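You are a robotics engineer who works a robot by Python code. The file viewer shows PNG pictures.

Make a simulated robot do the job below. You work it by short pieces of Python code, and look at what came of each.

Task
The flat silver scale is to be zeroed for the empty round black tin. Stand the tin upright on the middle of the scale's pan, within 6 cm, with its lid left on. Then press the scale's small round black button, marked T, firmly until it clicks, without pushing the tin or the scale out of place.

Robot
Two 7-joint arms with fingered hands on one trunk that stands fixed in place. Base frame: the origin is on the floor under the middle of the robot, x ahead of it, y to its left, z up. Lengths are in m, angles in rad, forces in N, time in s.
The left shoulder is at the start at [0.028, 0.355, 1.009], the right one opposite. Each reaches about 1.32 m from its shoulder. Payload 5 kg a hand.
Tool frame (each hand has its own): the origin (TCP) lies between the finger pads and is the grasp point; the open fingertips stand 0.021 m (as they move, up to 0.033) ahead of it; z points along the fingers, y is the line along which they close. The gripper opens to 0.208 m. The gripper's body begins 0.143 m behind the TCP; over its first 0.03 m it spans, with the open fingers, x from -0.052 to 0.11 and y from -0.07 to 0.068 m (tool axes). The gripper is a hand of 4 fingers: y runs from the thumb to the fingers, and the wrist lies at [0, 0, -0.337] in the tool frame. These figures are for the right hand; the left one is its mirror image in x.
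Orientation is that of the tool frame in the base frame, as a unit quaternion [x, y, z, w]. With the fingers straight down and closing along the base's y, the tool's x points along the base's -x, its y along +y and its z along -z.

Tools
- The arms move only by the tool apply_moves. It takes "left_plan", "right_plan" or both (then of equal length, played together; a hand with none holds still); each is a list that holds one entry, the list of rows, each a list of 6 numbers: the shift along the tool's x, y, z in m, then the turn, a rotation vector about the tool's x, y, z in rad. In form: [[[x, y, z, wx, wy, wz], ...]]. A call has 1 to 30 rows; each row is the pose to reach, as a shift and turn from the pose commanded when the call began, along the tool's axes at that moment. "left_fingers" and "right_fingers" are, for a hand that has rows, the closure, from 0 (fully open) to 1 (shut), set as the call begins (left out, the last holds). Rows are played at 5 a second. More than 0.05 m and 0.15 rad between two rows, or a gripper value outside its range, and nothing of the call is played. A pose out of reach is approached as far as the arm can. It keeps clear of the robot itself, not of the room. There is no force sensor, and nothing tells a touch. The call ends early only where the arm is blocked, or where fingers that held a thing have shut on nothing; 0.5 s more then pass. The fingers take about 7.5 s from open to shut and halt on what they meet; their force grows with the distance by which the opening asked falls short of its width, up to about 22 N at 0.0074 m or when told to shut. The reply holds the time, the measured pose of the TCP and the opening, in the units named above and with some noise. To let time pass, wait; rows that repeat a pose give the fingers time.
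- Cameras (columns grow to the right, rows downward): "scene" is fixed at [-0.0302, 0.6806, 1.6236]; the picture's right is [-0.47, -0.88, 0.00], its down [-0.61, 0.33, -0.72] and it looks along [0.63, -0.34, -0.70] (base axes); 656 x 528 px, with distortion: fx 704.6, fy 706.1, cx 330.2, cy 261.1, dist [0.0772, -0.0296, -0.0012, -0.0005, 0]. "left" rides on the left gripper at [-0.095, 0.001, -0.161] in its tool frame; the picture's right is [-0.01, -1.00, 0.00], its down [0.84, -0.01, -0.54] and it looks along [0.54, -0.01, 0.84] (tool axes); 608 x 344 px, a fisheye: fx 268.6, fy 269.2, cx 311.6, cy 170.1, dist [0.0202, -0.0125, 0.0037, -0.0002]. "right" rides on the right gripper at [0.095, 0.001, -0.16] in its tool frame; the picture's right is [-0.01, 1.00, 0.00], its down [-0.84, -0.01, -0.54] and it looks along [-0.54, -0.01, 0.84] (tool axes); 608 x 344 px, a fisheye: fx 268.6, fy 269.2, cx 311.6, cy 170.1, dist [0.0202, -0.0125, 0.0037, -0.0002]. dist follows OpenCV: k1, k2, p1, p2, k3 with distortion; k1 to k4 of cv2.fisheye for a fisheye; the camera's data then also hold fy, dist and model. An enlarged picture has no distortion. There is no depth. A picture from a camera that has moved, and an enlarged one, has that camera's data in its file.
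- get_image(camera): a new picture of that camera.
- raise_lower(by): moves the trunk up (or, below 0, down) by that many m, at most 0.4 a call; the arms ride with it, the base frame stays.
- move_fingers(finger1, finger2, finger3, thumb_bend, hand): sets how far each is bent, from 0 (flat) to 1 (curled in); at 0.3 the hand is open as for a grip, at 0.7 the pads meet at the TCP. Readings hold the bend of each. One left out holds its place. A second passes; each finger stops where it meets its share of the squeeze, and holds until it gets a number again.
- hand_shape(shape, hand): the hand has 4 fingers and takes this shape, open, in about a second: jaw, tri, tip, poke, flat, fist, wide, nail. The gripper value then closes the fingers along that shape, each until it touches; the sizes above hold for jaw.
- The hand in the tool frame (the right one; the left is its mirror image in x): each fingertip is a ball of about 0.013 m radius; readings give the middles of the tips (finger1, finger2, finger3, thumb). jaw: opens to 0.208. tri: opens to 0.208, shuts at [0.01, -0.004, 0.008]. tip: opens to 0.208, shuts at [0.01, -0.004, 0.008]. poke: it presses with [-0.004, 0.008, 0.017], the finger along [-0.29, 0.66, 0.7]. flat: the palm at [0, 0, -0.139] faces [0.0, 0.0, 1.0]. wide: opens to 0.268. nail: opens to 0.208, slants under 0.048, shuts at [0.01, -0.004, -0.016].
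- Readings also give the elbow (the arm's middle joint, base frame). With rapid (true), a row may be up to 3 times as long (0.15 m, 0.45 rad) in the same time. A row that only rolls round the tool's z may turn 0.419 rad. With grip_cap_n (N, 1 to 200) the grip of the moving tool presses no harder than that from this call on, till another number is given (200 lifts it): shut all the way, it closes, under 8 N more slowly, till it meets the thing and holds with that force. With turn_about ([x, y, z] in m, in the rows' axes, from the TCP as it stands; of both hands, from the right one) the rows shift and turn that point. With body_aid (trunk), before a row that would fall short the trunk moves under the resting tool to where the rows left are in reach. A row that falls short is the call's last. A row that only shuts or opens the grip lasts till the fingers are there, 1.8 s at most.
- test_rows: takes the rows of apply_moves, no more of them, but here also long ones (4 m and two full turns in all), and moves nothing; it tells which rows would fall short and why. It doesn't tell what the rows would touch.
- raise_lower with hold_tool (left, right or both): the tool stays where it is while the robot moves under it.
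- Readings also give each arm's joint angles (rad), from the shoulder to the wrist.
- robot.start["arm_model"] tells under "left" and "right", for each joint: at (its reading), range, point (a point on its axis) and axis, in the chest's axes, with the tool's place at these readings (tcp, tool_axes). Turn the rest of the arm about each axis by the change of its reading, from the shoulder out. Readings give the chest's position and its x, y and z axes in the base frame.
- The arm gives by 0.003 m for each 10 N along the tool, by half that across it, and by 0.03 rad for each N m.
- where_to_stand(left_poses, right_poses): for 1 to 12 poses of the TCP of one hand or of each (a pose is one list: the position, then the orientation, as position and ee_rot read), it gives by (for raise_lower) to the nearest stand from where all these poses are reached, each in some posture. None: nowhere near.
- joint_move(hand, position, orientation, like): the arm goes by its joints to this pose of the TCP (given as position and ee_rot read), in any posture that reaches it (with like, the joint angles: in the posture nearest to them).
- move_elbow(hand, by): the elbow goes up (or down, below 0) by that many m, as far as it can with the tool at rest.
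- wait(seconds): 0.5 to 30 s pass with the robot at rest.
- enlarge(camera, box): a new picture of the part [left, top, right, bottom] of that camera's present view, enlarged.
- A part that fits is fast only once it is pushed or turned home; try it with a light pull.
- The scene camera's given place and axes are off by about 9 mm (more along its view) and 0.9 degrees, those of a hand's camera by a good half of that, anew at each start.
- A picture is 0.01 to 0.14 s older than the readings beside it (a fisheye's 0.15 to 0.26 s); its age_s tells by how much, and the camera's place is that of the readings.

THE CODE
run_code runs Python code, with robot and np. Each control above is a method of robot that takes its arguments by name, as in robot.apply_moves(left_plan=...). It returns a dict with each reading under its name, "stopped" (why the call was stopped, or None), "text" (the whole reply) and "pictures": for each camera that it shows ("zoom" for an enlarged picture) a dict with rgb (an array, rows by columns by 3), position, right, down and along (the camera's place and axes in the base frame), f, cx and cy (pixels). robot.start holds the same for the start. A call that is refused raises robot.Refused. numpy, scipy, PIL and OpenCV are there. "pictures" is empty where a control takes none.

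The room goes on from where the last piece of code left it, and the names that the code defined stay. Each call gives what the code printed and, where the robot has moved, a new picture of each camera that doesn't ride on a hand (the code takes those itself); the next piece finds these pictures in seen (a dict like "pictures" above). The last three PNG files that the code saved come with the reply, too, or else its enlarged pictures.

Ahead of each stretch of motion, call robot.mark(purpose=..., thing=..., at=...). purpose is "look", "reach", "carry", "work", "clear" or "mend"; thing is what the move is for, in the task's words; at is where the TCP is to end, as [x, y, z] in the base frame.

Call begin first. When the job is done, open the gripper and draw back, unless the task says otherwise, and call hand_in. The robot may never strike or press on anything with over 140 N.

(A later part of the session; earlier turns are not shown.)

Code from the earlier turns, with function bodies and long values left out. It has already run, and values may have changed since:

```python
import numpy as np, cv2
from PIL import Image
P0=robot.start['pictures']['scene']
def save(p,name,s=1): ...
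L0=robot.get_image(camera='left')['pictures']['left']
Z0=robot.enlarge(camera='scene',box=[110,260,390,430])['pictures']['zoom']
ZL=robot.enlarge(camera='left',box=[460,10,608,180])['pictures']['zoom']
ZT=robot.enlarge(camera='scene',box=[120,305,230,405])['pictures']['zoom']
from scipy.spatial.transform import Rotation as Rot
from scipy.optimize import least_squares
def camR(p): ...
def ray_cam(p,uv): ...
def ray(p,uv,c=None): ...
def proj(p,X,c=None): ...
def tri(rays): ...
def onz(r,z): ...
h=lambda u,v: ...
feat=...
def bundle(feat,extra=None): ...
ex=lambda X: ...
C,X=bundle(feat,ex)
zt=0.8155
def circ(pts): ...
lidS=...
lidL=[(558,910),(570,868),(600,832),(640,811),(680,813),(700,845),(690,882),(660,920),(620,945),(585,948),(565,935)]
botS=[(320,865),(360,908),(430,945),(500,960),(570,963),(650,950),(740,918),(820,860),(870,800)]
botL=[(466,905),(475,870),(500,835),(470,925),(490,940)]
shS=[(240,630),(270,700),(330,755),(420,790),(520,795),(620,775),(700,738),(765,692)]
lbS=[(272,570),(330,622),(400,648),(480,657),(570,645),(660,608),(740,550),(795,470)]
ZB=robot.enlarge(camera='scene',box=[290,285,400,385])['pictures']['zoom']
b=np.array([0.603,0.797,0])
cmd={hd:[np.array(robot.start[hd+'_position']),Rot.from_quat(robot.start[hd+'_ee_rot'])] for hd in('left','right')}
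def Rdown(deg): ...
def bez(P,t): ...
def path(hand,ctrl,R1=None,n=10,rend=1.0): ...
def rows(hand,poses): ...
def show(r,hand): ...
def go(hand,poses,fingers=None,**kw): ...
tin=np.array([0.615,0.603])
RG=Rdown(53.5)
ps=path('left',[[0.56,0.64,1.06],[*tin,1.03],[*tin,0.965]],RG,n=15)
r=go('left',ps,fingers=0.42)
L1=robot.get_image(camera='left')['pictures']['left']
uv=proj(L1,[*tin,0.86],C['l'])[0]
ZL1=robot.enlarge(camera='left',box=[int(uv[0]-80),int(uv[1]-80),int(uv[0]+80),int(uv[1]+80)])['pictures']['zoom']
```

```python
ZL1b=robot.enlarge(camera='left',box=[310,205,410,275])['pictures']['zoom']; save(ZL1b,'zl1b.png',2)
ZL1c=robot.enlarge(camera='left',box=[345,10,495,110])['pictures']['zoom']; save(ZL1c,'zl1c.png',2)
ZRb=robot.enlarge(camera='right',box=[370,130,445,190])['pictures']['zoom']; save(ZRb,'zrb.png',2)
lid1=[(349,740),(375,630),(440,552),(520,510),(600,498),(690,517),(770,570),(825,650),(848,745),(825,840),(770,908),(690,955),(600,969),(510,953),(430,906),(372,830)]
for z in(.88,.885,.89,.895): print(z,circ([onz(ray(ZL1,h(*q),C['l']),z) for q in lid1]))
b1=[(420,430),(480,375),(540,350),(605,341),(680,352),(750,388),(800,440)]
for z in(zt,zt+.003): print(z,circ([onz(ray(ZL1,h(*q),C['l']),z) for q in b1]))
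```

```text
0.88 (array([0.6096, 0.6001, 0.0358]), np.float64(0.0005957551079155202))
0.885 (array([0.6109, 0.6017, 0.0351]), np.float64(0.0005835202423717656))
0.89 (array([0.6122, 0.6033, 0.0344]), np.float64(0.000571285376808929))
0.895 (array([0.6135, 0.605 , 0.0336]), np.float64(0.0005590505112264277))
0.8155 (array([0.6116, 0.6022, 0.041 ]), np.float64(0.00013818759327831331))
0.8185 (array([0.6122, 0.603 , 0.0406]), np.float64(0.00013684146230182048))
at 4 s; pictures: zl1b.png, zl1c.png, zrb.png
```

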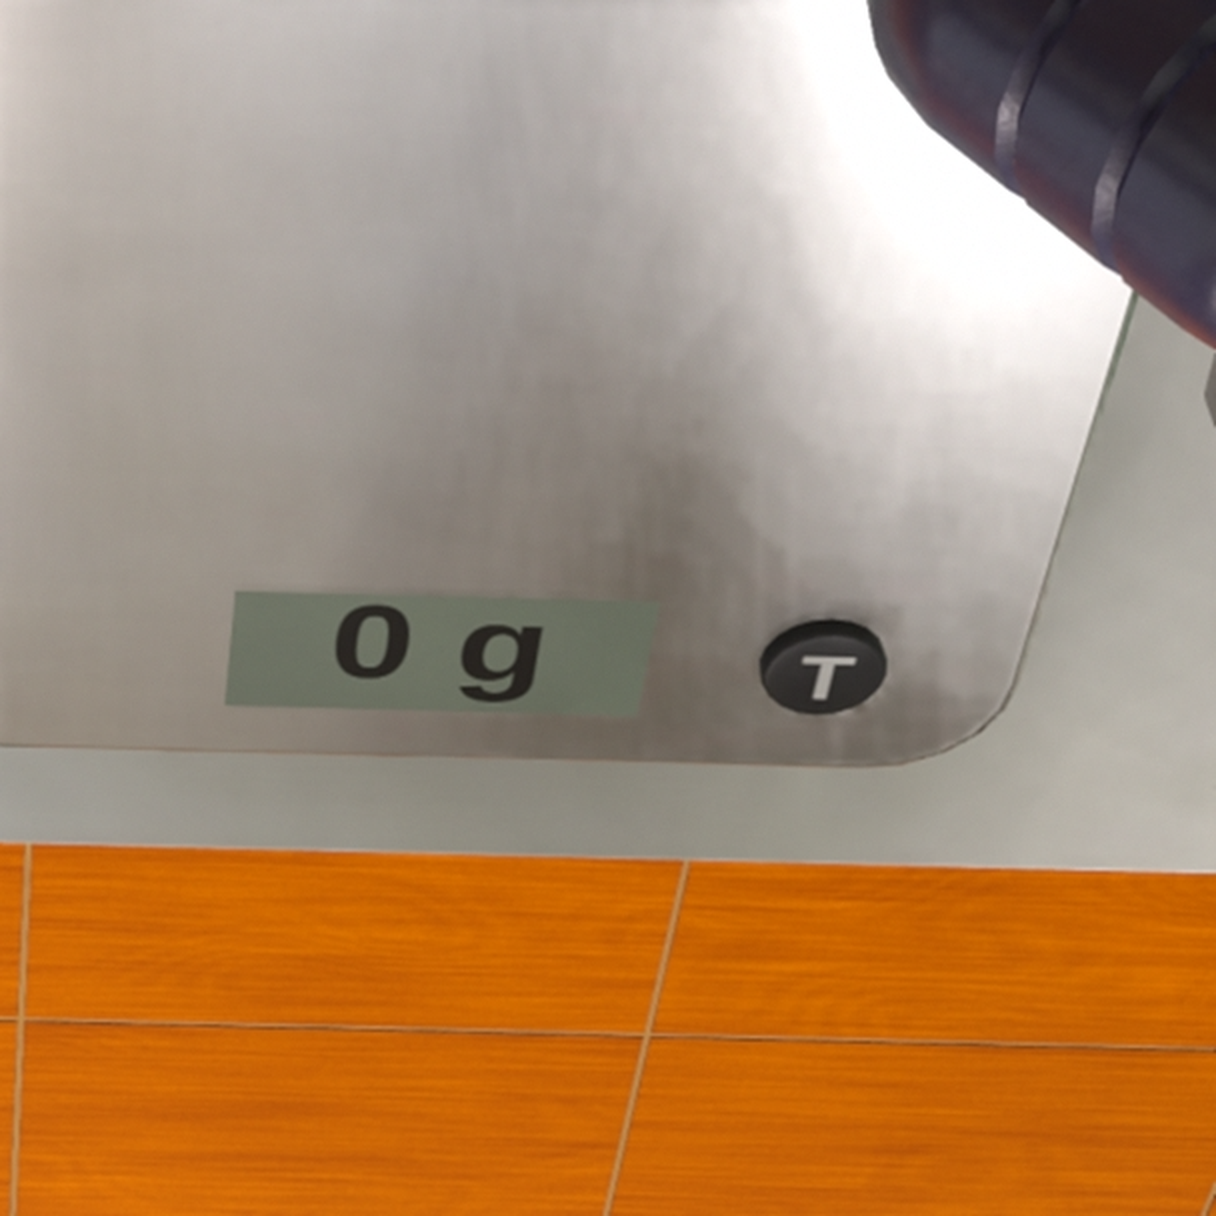

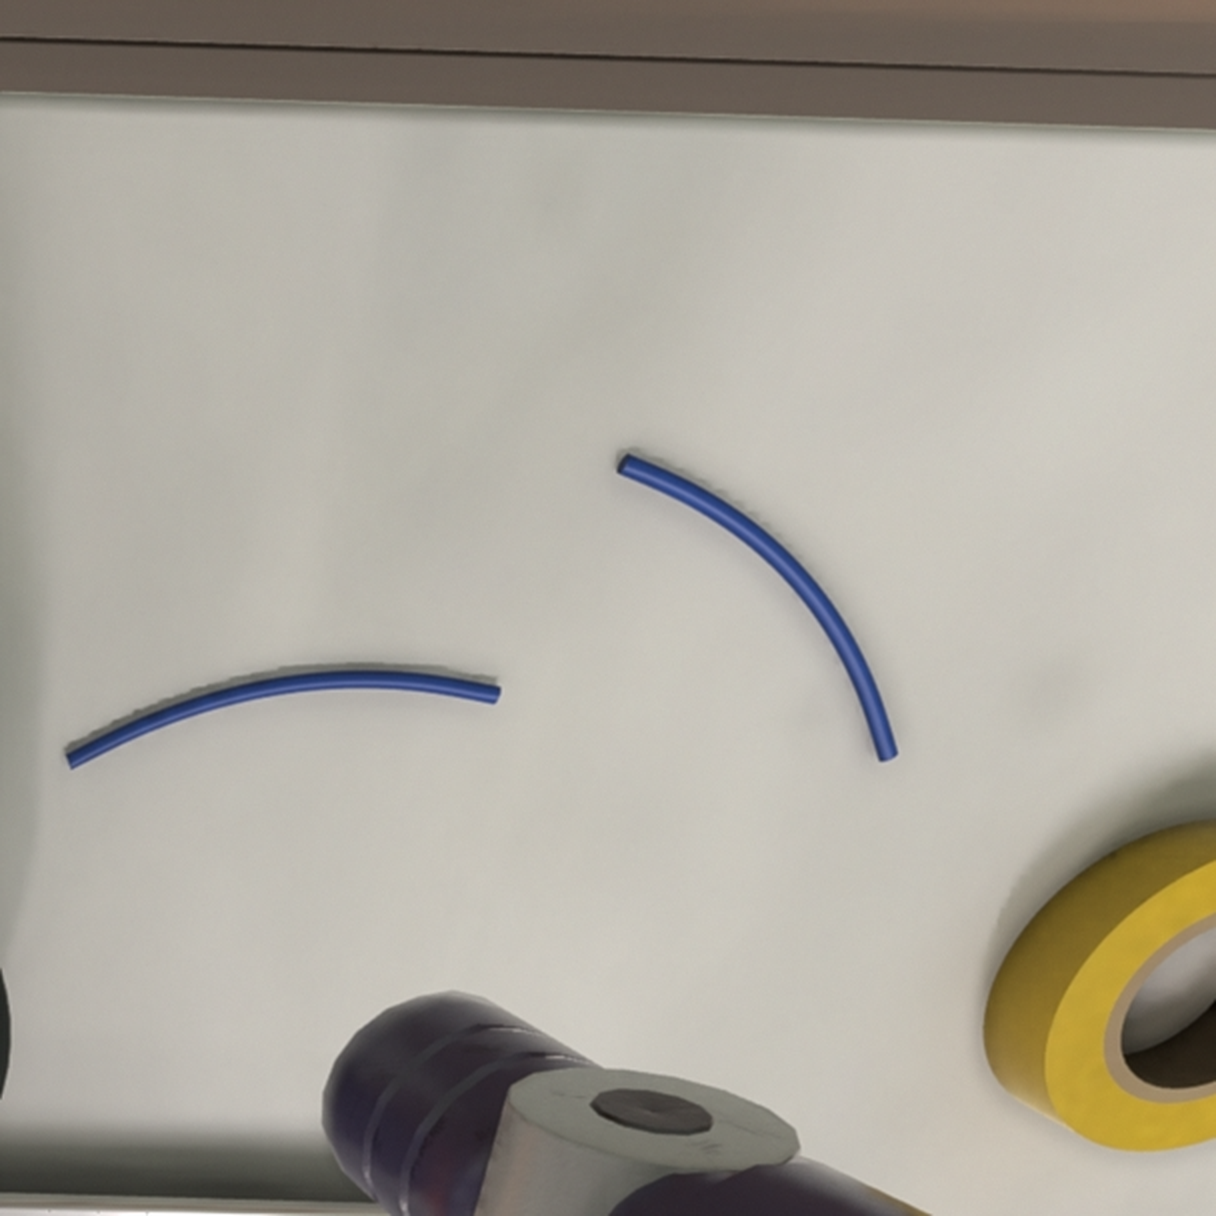

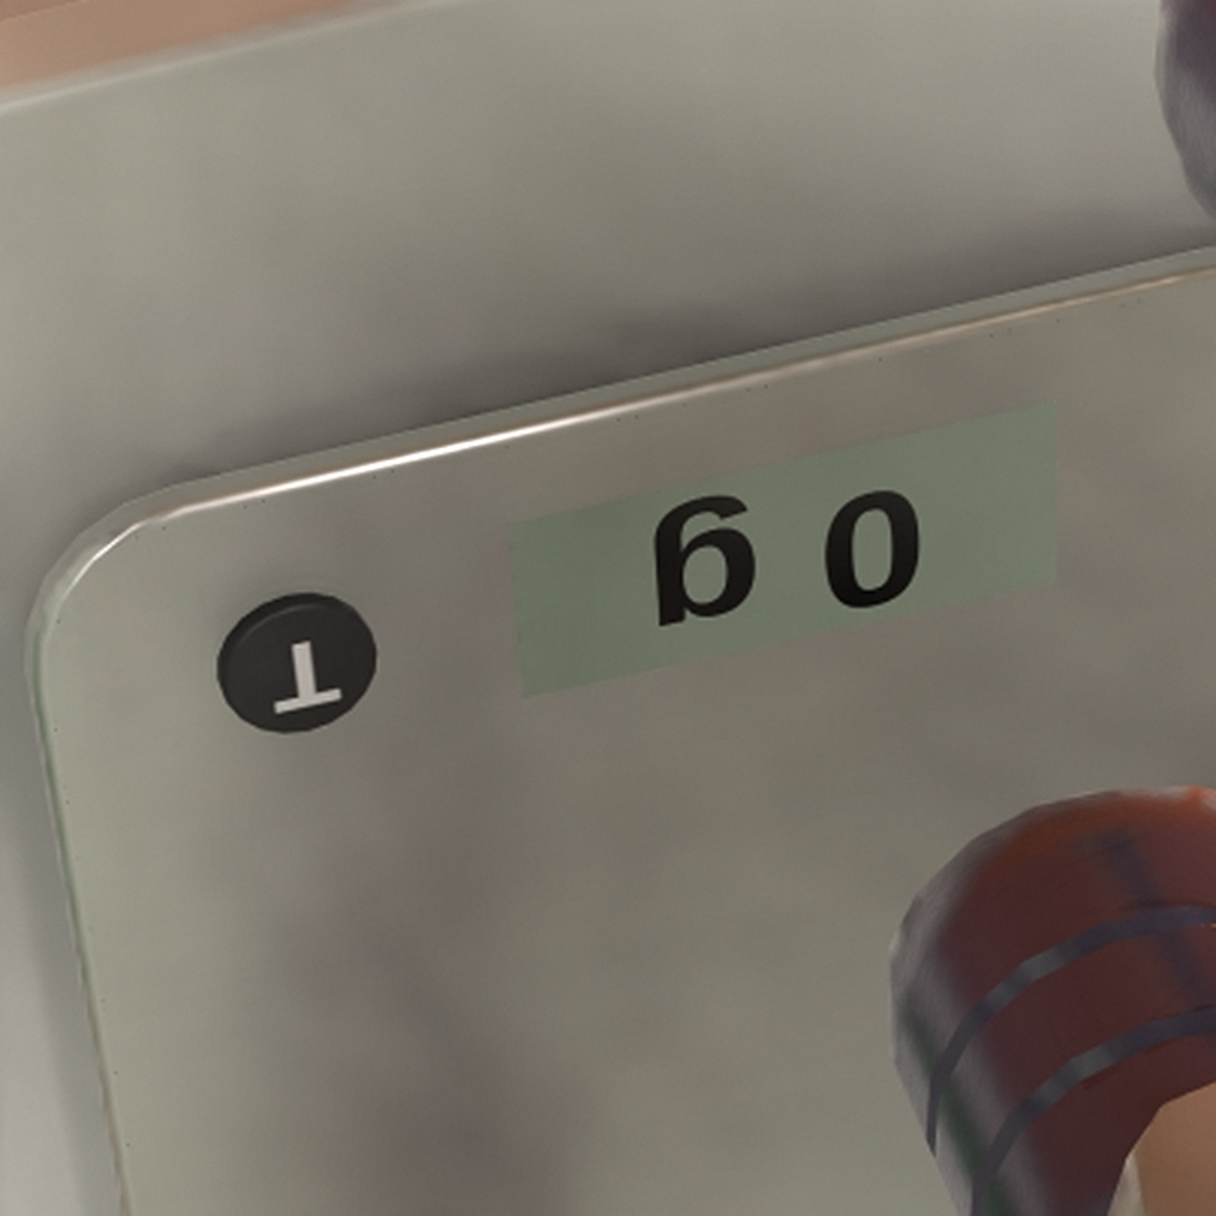

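```python
feat['button']=[('s',ZB,h(698,357)),('l',ZL,h(639,1150)),('r',ZRb,h(304,675)),('l',ZL1b,h(824,677))]
feat['wA1'].append(('l',ZL1c,h(888,758)))
feat['wA2'].append(('l',ZL1c,h(623,464)))
feat['wB1'].append(('l',ZL1c,h(499,694)))
feat['wB2'].append(('l',ZL1c,h(69,760)))
feat['H'].append(('l',ZL1,h(888,946)))
feat['r'].append(('l',ZL1,h(1084,953)))
feat['lid'].append(('l',ZL1,h(598,740)))
feat['d1']=[('s',ZB,h(587,492)),('r',ZRb,h(524,698)),('l',ZL1b,h(660,602))]
feat['d2']=[('s',ZB,h(759,514)),('r',ZRb,h(508,524)),('l',ZL1b,h(637,716))]
feat['d3']=[('s',ZB,h(694,859)),('r',ZRb,h(1056,400)),('l',ZL1b,h(225,704))]
feat['d4']=[('s',ZB,h(515,835)),('r',ZRb,h(1055,581)),('l',ZL1b,h(236,591))]
ex=lambda X:np.array([X['wA1'][2]-X['wA2'][2],X['wA1'][2]-X['wB1'][2],X['wA1'][2]-X['wB2'][2],X['H'][2]-X['r'][2]]+[X[k][2]-X['H'][2] for k in('d1','d2','d3','d4')])/0.0007
C,X=bundle(feat,ex)
print(C)
for k in X: print(k,X[k])
zt=X['wA1'][2]-0.0015
for z in(.885,.89,.895): print(z,circ([onz(ray(ZL1,h(*q),C['l']),z) for q in lid1]),circ([onz(ray(ZT,h(*q),C['s']),z) for q in lidS]))
for z in(zt,zt+.003): print(z,circ([onz(ray(ZL1,h(*q),C['l']),z) for q in b1]),circ([onz(ray(ZT,h(*q),C['s']),z) for q in botS]))
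for z in (.85,.855,.86): print('shoulder',z,circ([onz(ray(ZT,h(*q),C['s']),z) for q in shS]))
# fingertip overlay as a check of the camera's mount
Rm=Rot.from_quat(r['left_ee_rot']); tips=np.array(r['left_position'])+Rm.apply(np.array(r['left_fingertips']))
im=cv2.resize(L1['rgb'],None,fx=2,fy=2,interpolation=cv2.INTER_CUBIC)
def ball(p,X,rad,c):
    d=X-p['position'];d/=np.linalg.norm(d);u=np.cross(d,[1,0,0]);u/=np.linalg.norm(u);v=np.cross(d,u)
    return proj(p,np.array([X+rad*(np.cos(t)*u+np.sin(t)*v) for t in np.linspace(0,6.28,40)]),c)
for t in tips:
    for c,col in((C['l'],(0,255,0)),(None,(255,0,0))):
        for q in ball(L1,t,.013,c): cv2.circle(im,(int(q[0]*2+1),int(q[1]*2+1)),1,col,-1)
Image.fromarray(im).save('ov.png')
```

```text
cost 10.252225549853774
{'s': array([-0.0041, -0.003 , -0.0001, -0.0017, -0.0099, -0.0097]), 'l': array([-0.0006, -0.0025,  0.0017,  0.0013, -0.0004, -0.0067]), 'r': array([ 0.0012, -0.0016, -0.0034, -0.005 ,  0.0038, -0.0022])}
button [0.5695 0.3417 0.837 ]
wA1 [0.808  0.5194 0.8172]
wA2 [0.783  0.5958 0.8172]
wB1 [0.7515 0.5729 0.8173]
wB2 [0.6798 0.6095 0.8172]
plug [0.7987 0.3582 0.8309]
H [0.6169 0.5251 0.8345]
r [0.6455 0.5029 0.8344]
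lid [0.6117 0.6058 0.8916]
tape [0.8418 0.4445 0.8352]
d1 [0.557  0.366  0.8345]
d2 [0.5427 0.3468 0.8345]
d3 [0.495  0.3829 0.8344]
d4 [0.5093 0.4019 0.8345]
0.885 (array([0.6089, 0.6022, 0.0351]), np.float64(0.0005707041139239796)) (array([0.6177, 0.6044, 0.0347]), np.float64(0.0004749959564184156))
0.89 (array([0.6102, 0.6038, 0.0344]), np.float64(0.0005587615688722389)) (array([0.6134, 0.6049, 0.0345]), np.float64(0.00047179026562301635))
0.895 (array([0.6115, 0.6054, 0.0337]), np.float64(0.0005468190238090975)) (array([0.6091, 0.6055, 0.0342]), np.float64(0.0004685845747433928))
0.8156927824733023 (array([0.6096, 0.6028, 0.041 ]), np.float64(0.00013723054655438022)) (array([0.616 , 0.6042, 0.0416]), np.float64(0.00032510736747623503))
0.8186927824733023 (array([0.6102, 0.6036, 0.0406]), np.float64(0.0001358949461420303)) (array([0.6136, 0.6045, 0.0414]), np.float64(0.000323903520205851))
shoulder 0.85 (array([0.6163, 0.6059, 0.0395]), np.float64(0.00017181840478512622))
shoulder 0.855 (array([0.6121, 0.6064, 0.0392]), np.float64(0.000170711133129213))
shoulder 0.86 (array([0.608 , 0.6069, 0.039 ]), np.float64(0.0001696038613819284))
at 4 s; pictures: ov.png
```

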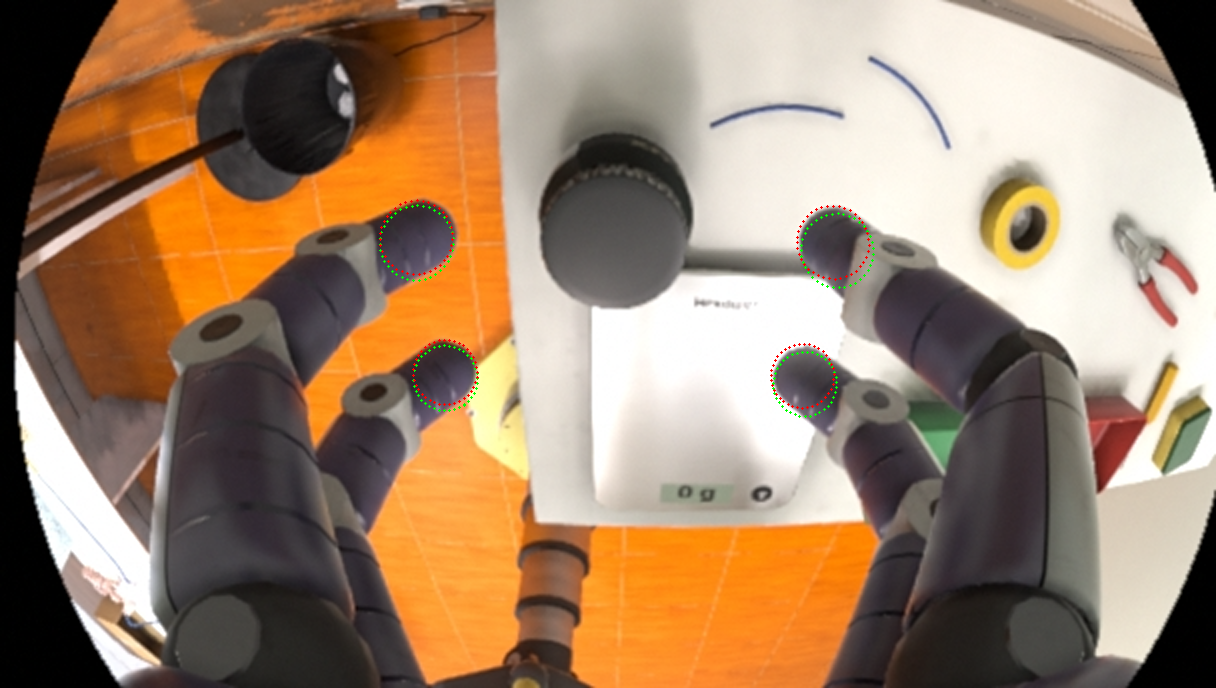

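```python
tin=np.array([0.611,0.6035]); zg=0.853
robot.mark(purpose='reach',thing='round black tin',at=[*tin,zg])
r=go('left',path('left',[[*tin,0.93],[*tin,zg]],n=7),fingers=0.5)
r=go('left',[tuple(cmd['left'])],fingers=1.0,grip_cap_n=12)
L2=robot.get_image(camera='left')['pictures']['left']; save(L2,'l2.png',2)
```

```text
t 5.4 stopped None
  position [0.6118, 0.6036, 0.8546]
  ee_rot [-0.451, 0.893, 0.0, 0.0]
  finger_gap 0.1035
  bend [0.5, 0.5, 0.5, 0.5]
  fingertips [[-0.0288, 0.0642, 0.008], [0.0288, 0.0637, 0.0079], [0.0288, -0.064, 0.0079], [-0.0293, -0.0654, 0.0081]]
  joint angles [-0.309, 2.286, 0.229, 1.824, -0.944, 1.253, -0.279]
  elbow [0.1771, 0.7373, 1.3186]
  cmd [0.611  0.6035 0.853 ] [-0.4501  0.893   0.      0.    ]
t 7.7 stopped None
  position [0.611, 0.6037, 0.8531]
  ee_rot [-0.451, 0.893, 0.0, 0.0]
  finger_gap 0.0567
  bend [0.59, 0.59, 0.6, 0.59]
  fingertips [[-0.0293, 0.0412, 0.0091], [0.0288, 0.0414, 0.0078], [0.0293, -0.0407, 0.0076], [-0.0304, -0.039, 0.0082]]
  joint angles [-0.309, 2.285, 0.229, 1.824, -0.944, 1.251, -0.279]
  elbow [0.1771, 0.7373, 1.3186]
  cmd [0.611  0.6035 0.853 ] [-0.4501  0.893   0.      0.    ]
at 8 s; pictures: scene, l2.png
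```

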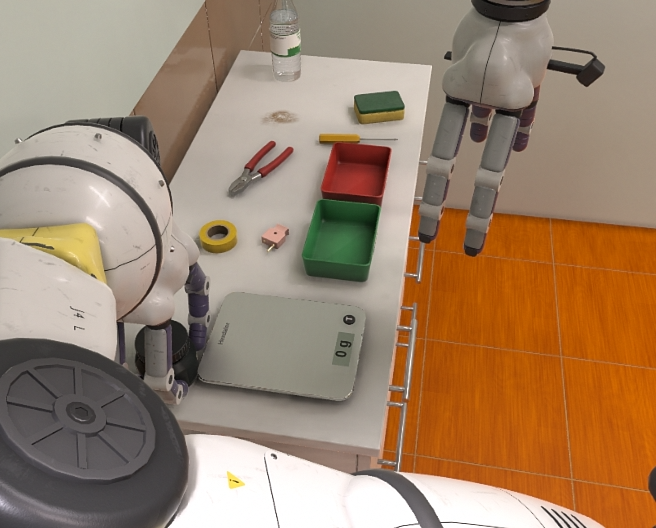

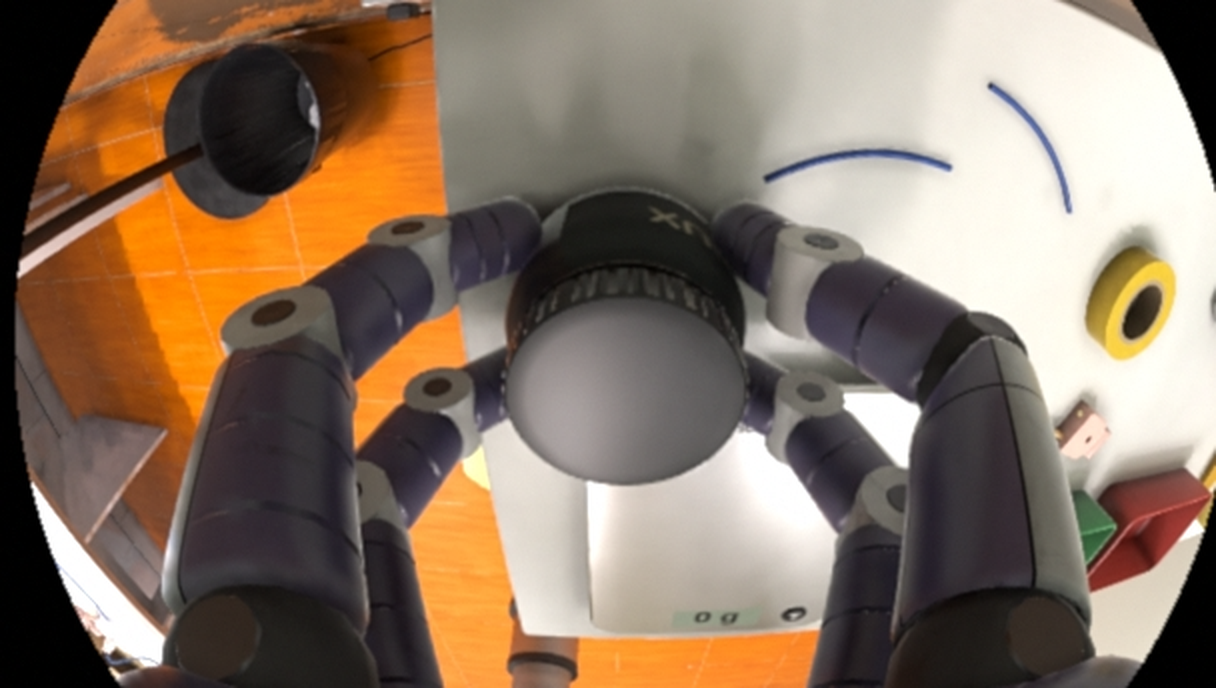

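```python
pan=np.mean([onz(ray(Z0,q,C['s']),.8345) for q in [(272,137),(602,175),(562,392),(199,343)]],axis=0); print(pan)
tg=pan[:2]+0.003*b[:2]
robot.mark(purpose='carry',thing='round black tin',at=[*tg,0.872])
ps=path('left',[[*(tin+0.004*b[:2]),0.90],[*(tin+0.004*b[:2]),0.945],[*tg,0.95],[*tg,0.92],[*tg,0.881]],n=14)
for p,_ in ps: print(p)
r=go('left',ps)
L3=robot.get_image(camera='left')['pictures']['left']; save(L3,'l3.png',2)
R3=robot.enlarge(camera='right',box=[360,130,480,240])['pictures']['zoom']; save(R3,'r3.png')
```

```text
[0.5764 0.4428 0.8345]
[0.6114 0.6039 0.8606]
[0.6117 0.6038 0.8726]
[0.6113 0.6005 0.8878]
[0.6095 0.5909 0.9036]
[0.6062 0.5749 0.9162]
[0.602  0.5548 0.9249]
[0.5973 0.5329 0.9299]
[0.5924 0.5105 0.9315]
[0.5877 0.4888 0.9299]
[0.5834 0.4692 0.9243]
[0.5802 0.4542 0.9141]
[0.5786 0.4469 0.9005]
[0.5782 0.4453 0.8886]
[0.5782 0.4452 0.881 ]
t 10.8 stopped None
  position [0.5774, 0.4465, 0.8819]
  ee_rot [-0.451, 0.893, 0.001, -0.001]
  finger_gap 0.0564
  bend [0.59, 0.59, 0.6, 0.59]
  fingertips [[-0.0293, 0.0412, 0.0091], [0.0288, 0.0414, 0.0078], [0.0293, -0.0407, 0.0076], [-0.0304, -0.039, 0.0082]]
  joint angles [-0.356, 2.368, 0.466, 1.993, -0.908, 1.253, 0.019]
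  elbow [0.2019, 0.6991, 1.3437]
  cmd [0.5782 0.4452 0.881 ] [-0.4501  0.893   0.      0.    ]
at 11 s; pictures: scene, l3.png, r3.png
```

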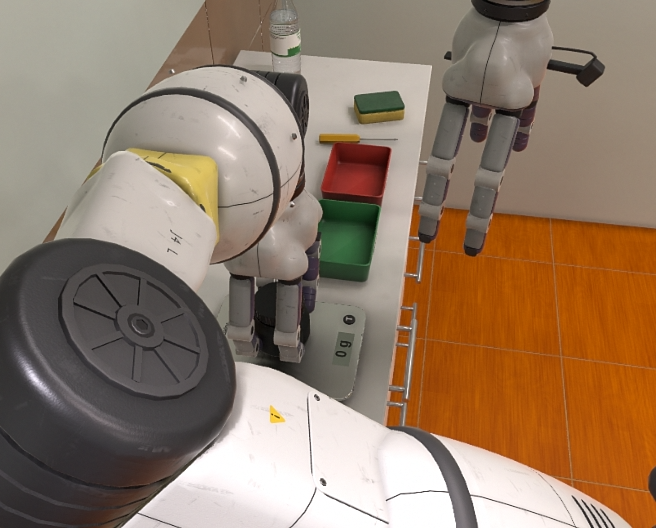

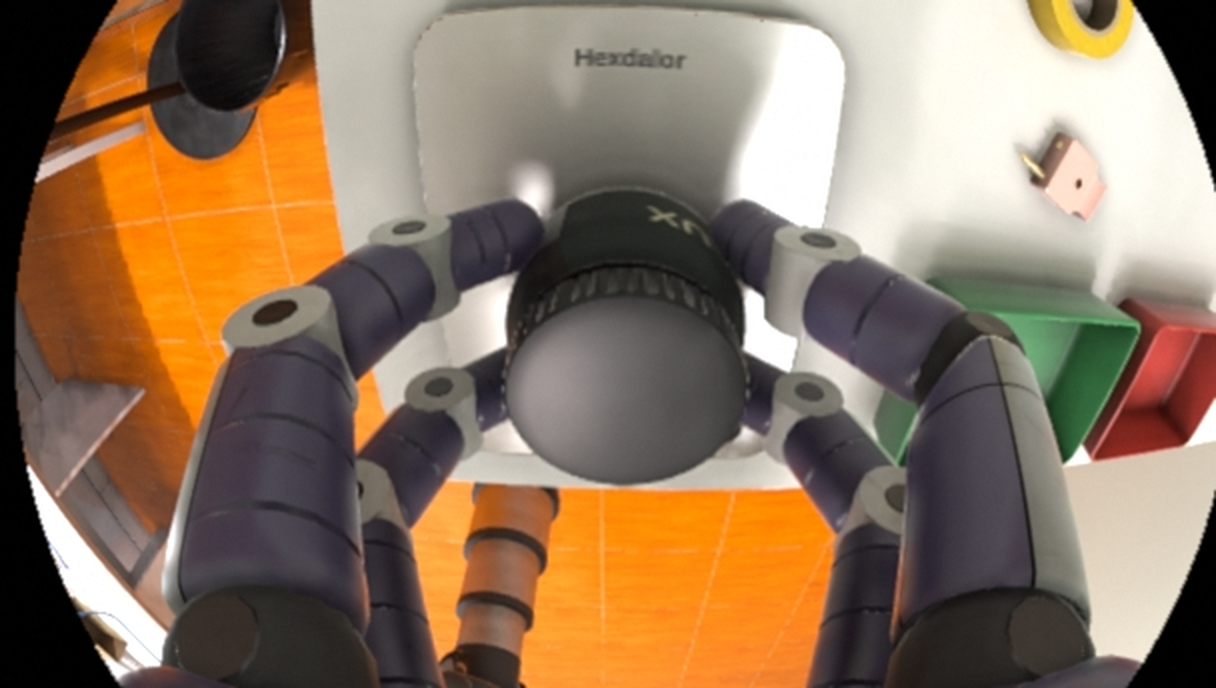

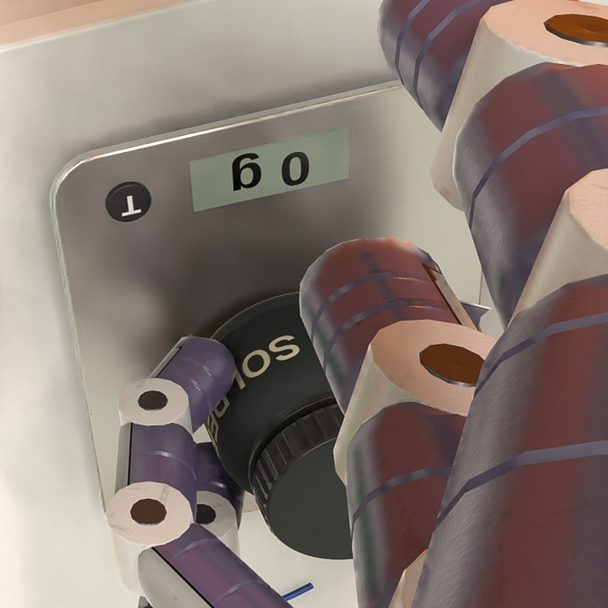

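```python
r=go('left',path('left',[[*tg,0.8712]],n=3))
R4=robot.enlarge(camera='right',box=[360,130,480,240])['pictures']['zoom']; save(R4,'r4.png')
S4=robot.enlarge(camera='scene',box=[210,270,380,410])['pictures']['zoom']; save(S4,'s4.png')
```

```text
t 11.8 stopped None
  position [0.5777, 0.4437, 0.8727]
  ee_rot [-0.451, 0.893, 0.001, -0.001]
  finger_gap 0.0564
  bend [0.59, 0.59, 0.6, 0.59]
  fingertips [[-0.0293, 0.0412, 0.0091], [0.0288, 0.0414, 0.0078], [0.0293, -0.0407, 0.0076], [-0.0304, -0.039, 0.0082]]
  joint angles [-0.367, 2.368, 0.461, 2.0, -0.916, 1.236, 0.024]
  elbow [0.2016, 0.6978, 1.3444]
  cmd [0.5782 0.4452 0.8712] [-0.4501  0.893   0.      0.    ]
at 12 s; pictures: scene, r4.png, s4.png
```

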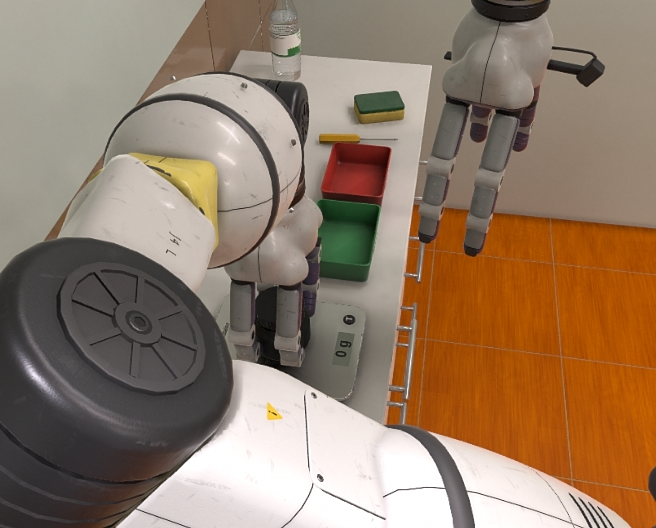

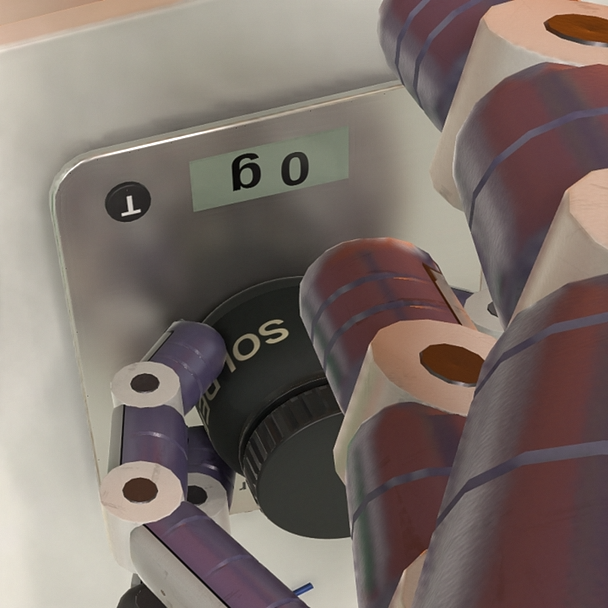

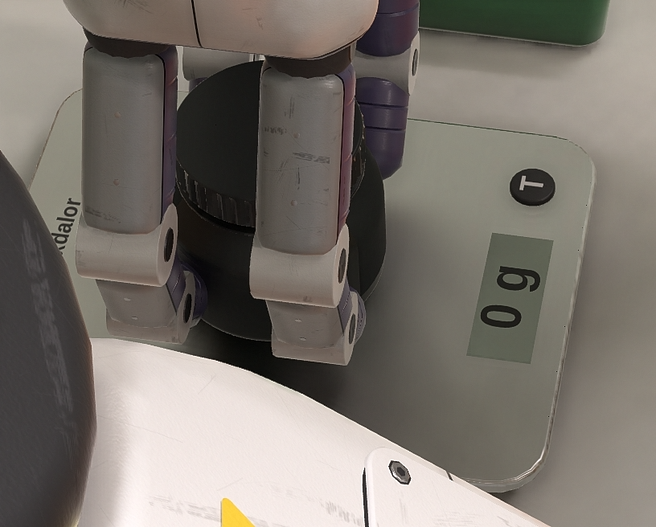

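```python
g=robot.get_image(camera='left'); print(g['text']); L4=g['pictures']['left']; save(L4,'l4.png',2)
print(L4['position'],L3['position'],L2['position'])
ZL4=robot.enlarge(camera='left',box=[255,5,375,125])['pictures']['zoom']; save(ZL4,'zl4.png',2)
R4=robot.enlarge(camera='right',box=[385,145,445,205])['pictures']['zoom']; save(R4,'r4.png',2)
```

```text
taken
[0.633  0.5221 1.0321] [0.6327 0.5225 1.042 ] [0.6662 0.6811 1.013 ]
at 12 s; pictures: l4.png, zl4.png, r4.png
```

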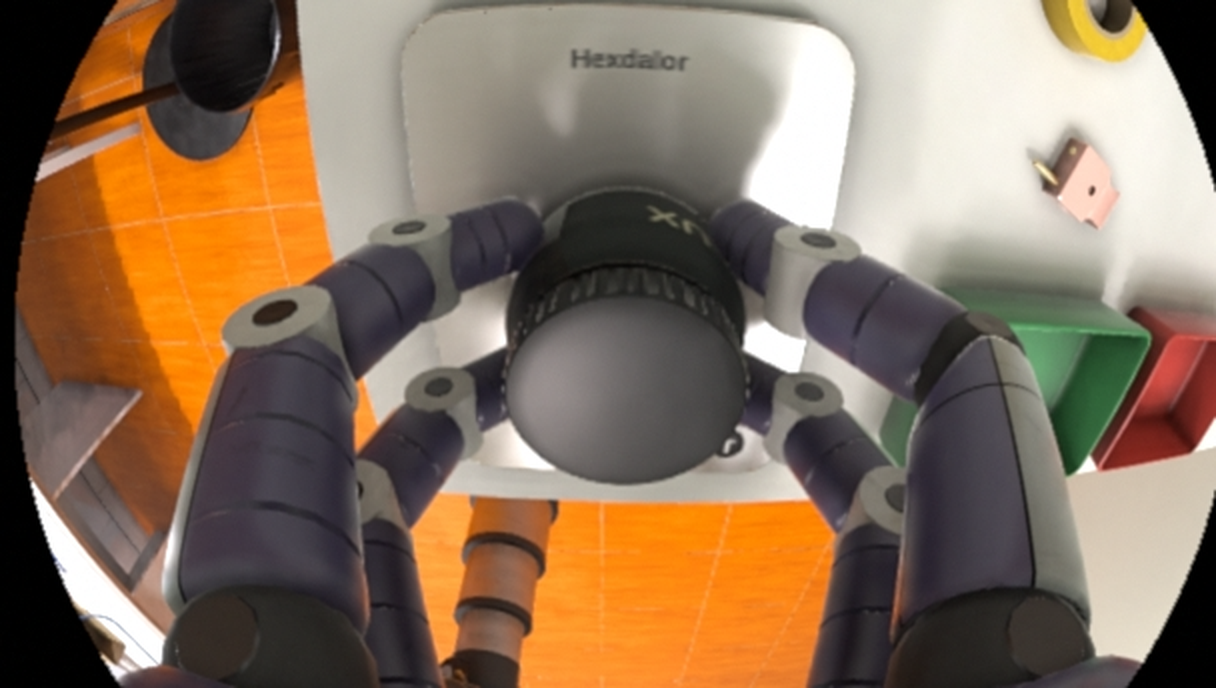

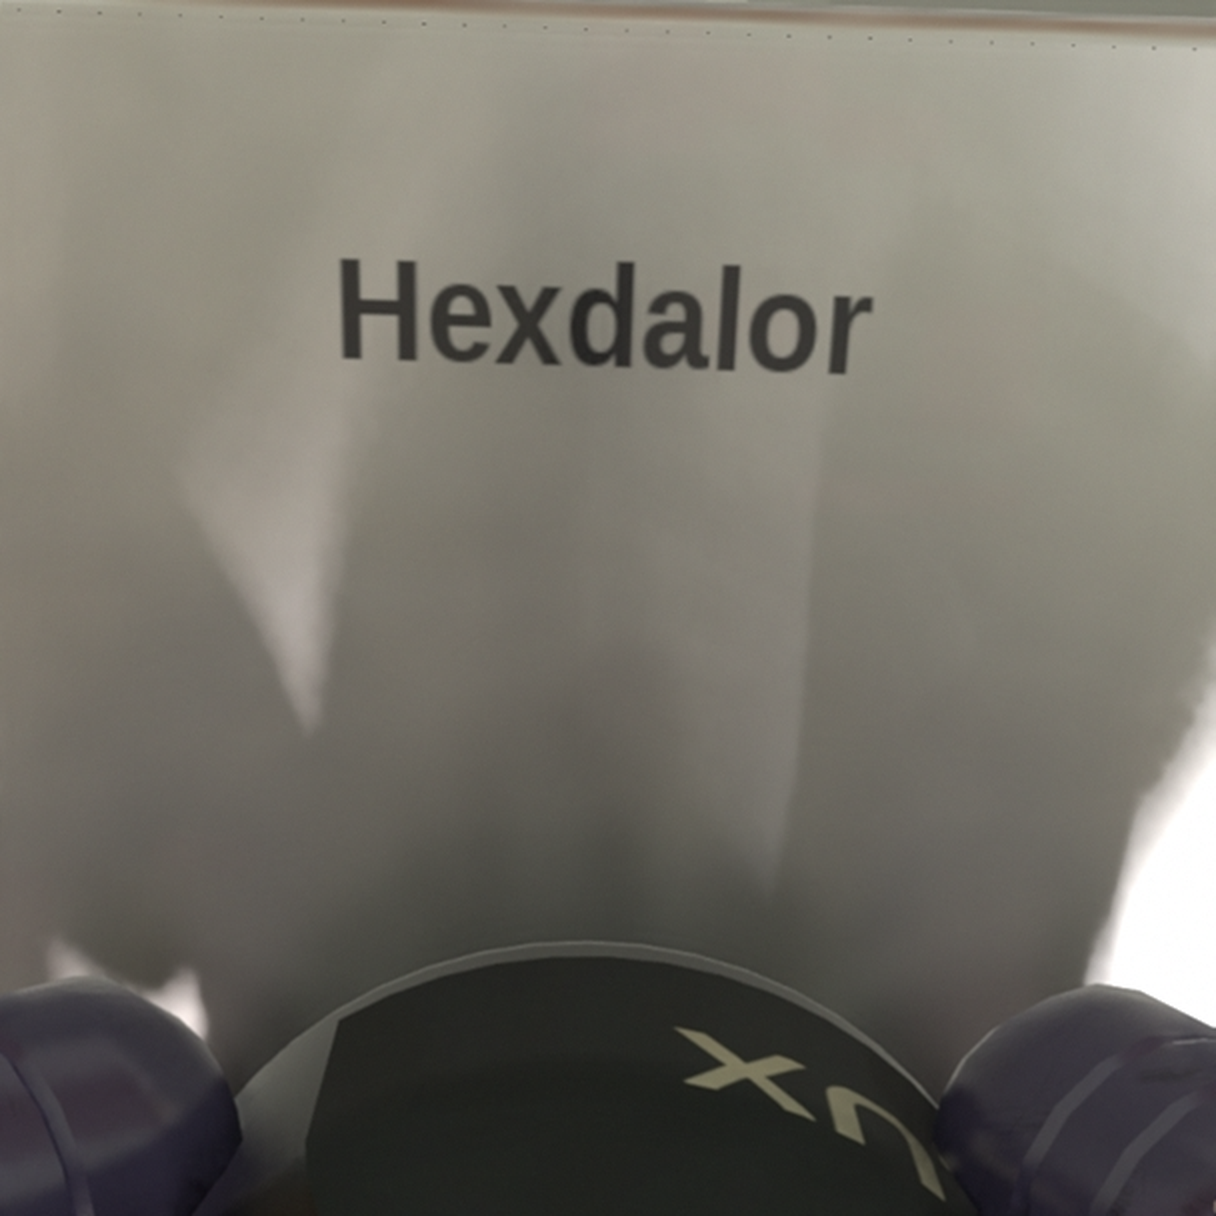

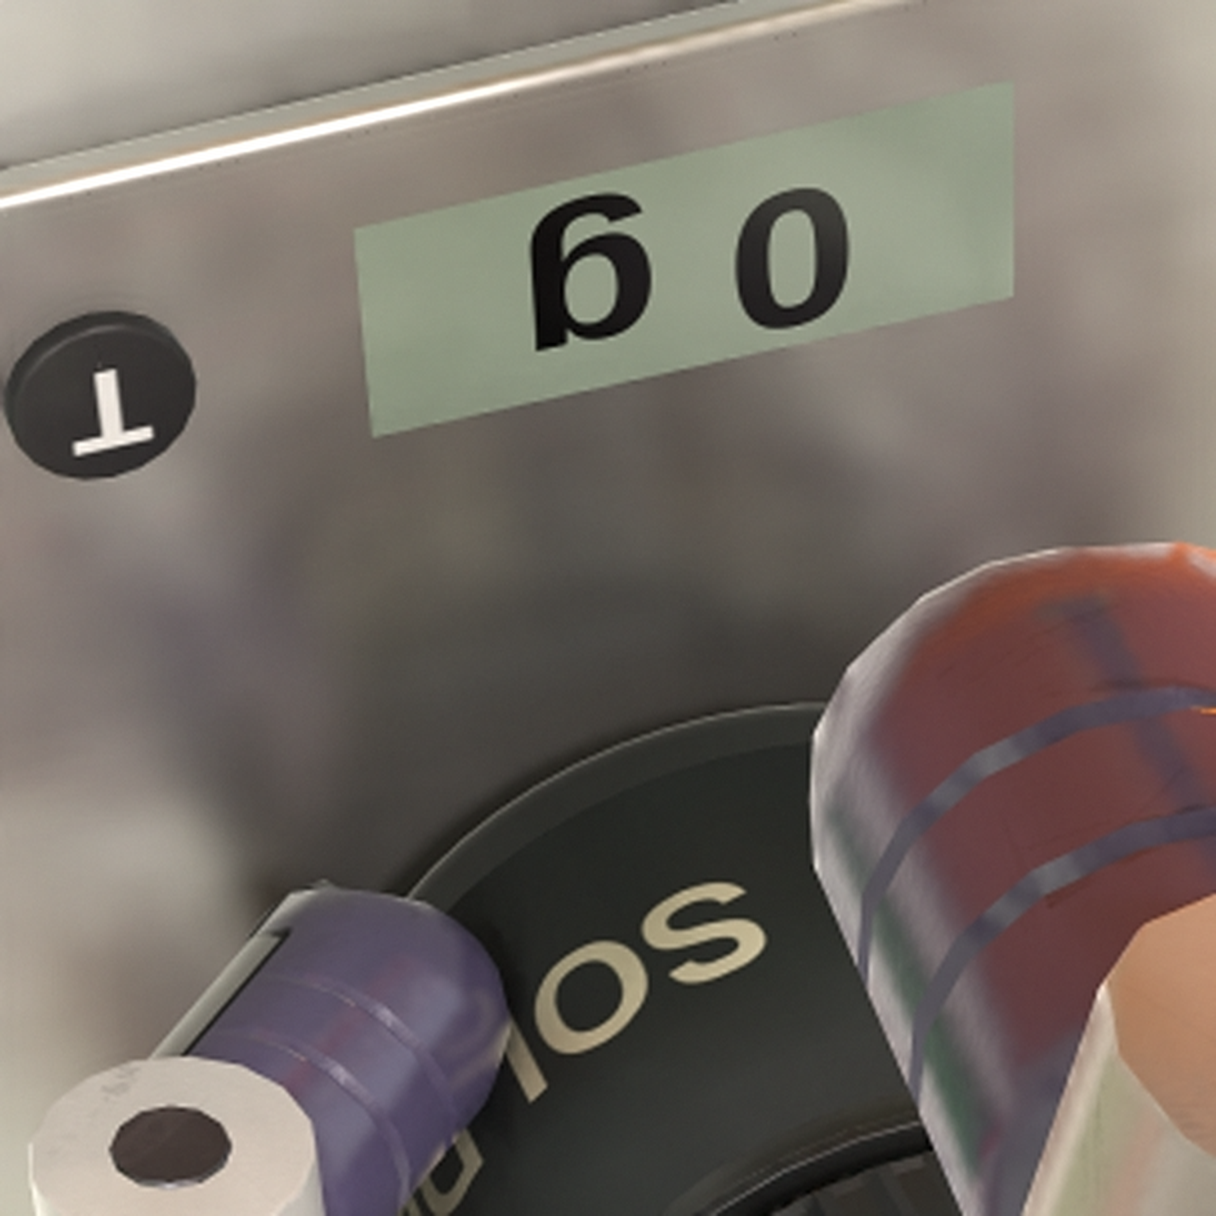

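```python
robot.mark(purpose='clear',thing='round black tin',at=[0.51,0.62,1.04])
r=go('left',[(np.array([*tg,0.8702]),RG)],fingers=0.47)
ps=path('left',[[*tg,0.97],[*tg,1.02],[0.57,0.47,1.04],[0.51,0.62,1.04]],n=12)
if r['left_finger_gap']>0.09:
    r=go('left',ps)
L5=robot.get_image(camera='left')['pictures']['left']; save(L5,'l5.png',2)
S5=robot.enlarge(camera='scene',box=[190,260,390,420])['pictures']['zoom']; save(S5,'s5.png')
```

```text
t 12.9 stopped None
  position [0.5783, 0.4459, 0.8707]
  ee_rot [-0.451, 0.893, 0.0, 0.0]
  finger_gap 0.11
  bend [0.49, 0.49, 0.49, 0.49]
  fingertips [[-0.0283, 0.0677, 0.0083], [0.0296, 0.0672, 0.008], [0.0288, -0.0678, 0.0076], [-0.0296, -0.0684, 0.0085]]
  joint angles [-0.365, 2.367, 0.461, 2.004, -0.918, 1.234, 0.026]
  elbow [0.2063, 0.6973, 1.3396]
  cmd [0.5782 0.4452 0.8702] [-0.4501  0.893   0.      0.    ]
t 15.8 stopped None
  position [0.5101, 0.6208, 1.042]
  ee_rot [-0.45, 0.893, -0.004, 0.0]
  finger_gap 0.11
  bend [0.49, 0.49, 0.49, 0.49]
  fingertips [[-0.0283, 0.0677, 0.0083], [0.0296, 0.0672, 0.008], [0.0288, -0.0678, 0.0076], [-0.0296, -0.0684, 0.0085]]
  joint angles [-0.019, 2.115, 0.405, 1.817, -0.949, 1.721, -0.213]
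  elbow [0.0765, 0.7852, 1.2836]
  cmd [0.51 0.62 1.04] [-0.4501  0.893   0.      0.    ]
at 16 s; pictures: scene, l5.png, s5.png
```

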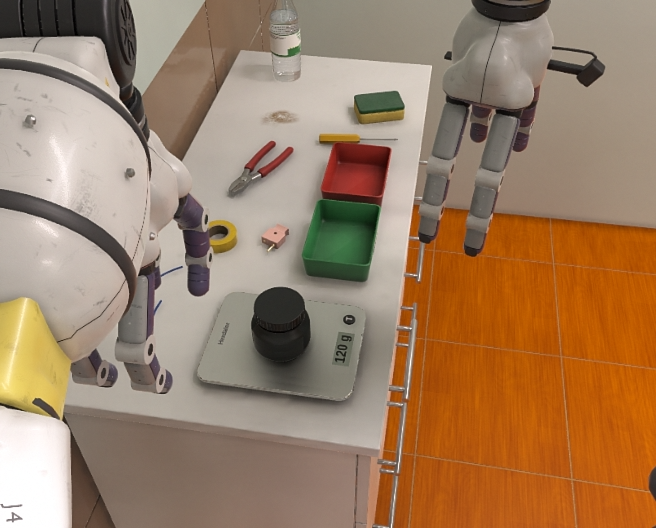

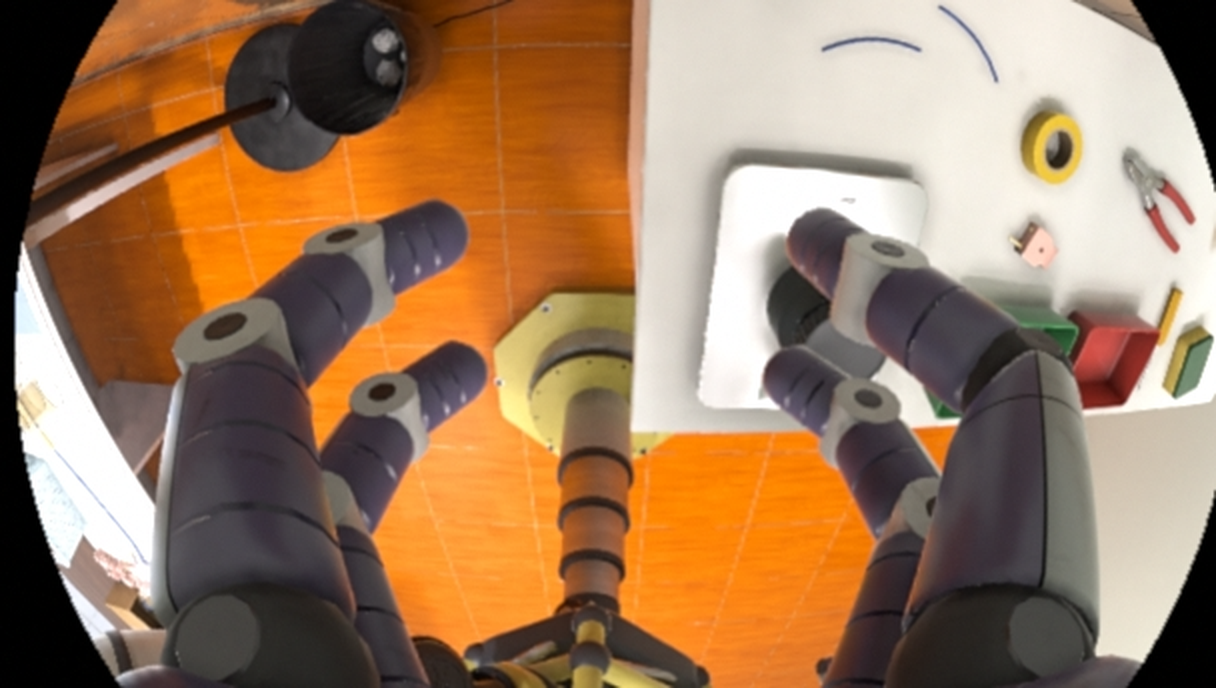

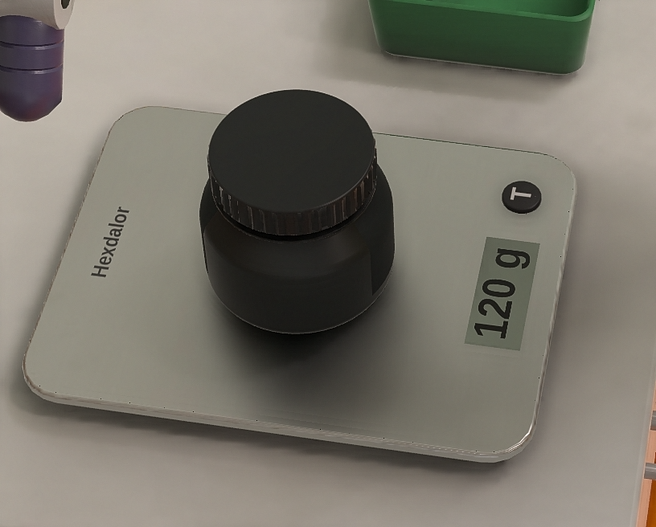

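```python
btn=X['button'].copy()
R5=robot.get_image(camera='right')['pictures']['right']; rj=r
robot.mark(purpose='reach',thing='small round black button marked T',at=[float(btn[0]),float(btn[1]),0.87])
r=robot.hand_shape(shape='poke',hand='right'); show(r,'right')
R6=robot.get_image(camera='right')['pictures']['right']
def overlay(p,r,hand,cs,name,s=2):
    Rm=Rot.from_quat(r[hand+'_ee_rot']); tips=np.array(r[hand+'_position'])+Rm.apply(np.array(r[hand+'_fingertips']))
    im=cv2.resize(p['rgb'],None,fx=s,fy=s,interpolation=cv2.INTER_CUBIC)
    for t in tips:
        for c,col in zip(cs,((0,255,0),(255,0,0))):
            for q in ball(p,t,.013,c): cv2.circle(im,(int((q[0]+.5)*s),int((q[1]+.5)*s)),1,col,-1)
    Image.fromarray(im).save(name)
overlay(R5,rj,'right',[C['r'],None],'ov5.png')
overlay(R6,r,'right',[C['r'],None],'ov6.png')
S6=robot.enlarge(camera='scene',box=[380,40,620,290])['pictures']['zoom']; overlay(S6,r,'right',[C['s'],None],'s6.png')
```

```text
t 17.4 stopped None
  position [0.5488, 0.1575, 1.045]
  ee_rot [-0.33, 0.944, 0.0, 0.001]
  finger_gap 0.0
  bend [0.78, 0.8, 0.8, 0.28]
  fingertips [[0.0292, 0.0191, -0.0465], [-0.0289, 0.0161, -0.05], [-0.0287, -0.016, -0.0493], [0.001, -0.0014, 0.0071]]
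  joint angles [2.414, -0.07, -1.826, 1.318, -0.712, 1.534, 2.161]
  elbow [0.3815, -0.2857, 1.3707]
at 17 s; pictures: scene, ov5.png, ov6.png, s6.png
```

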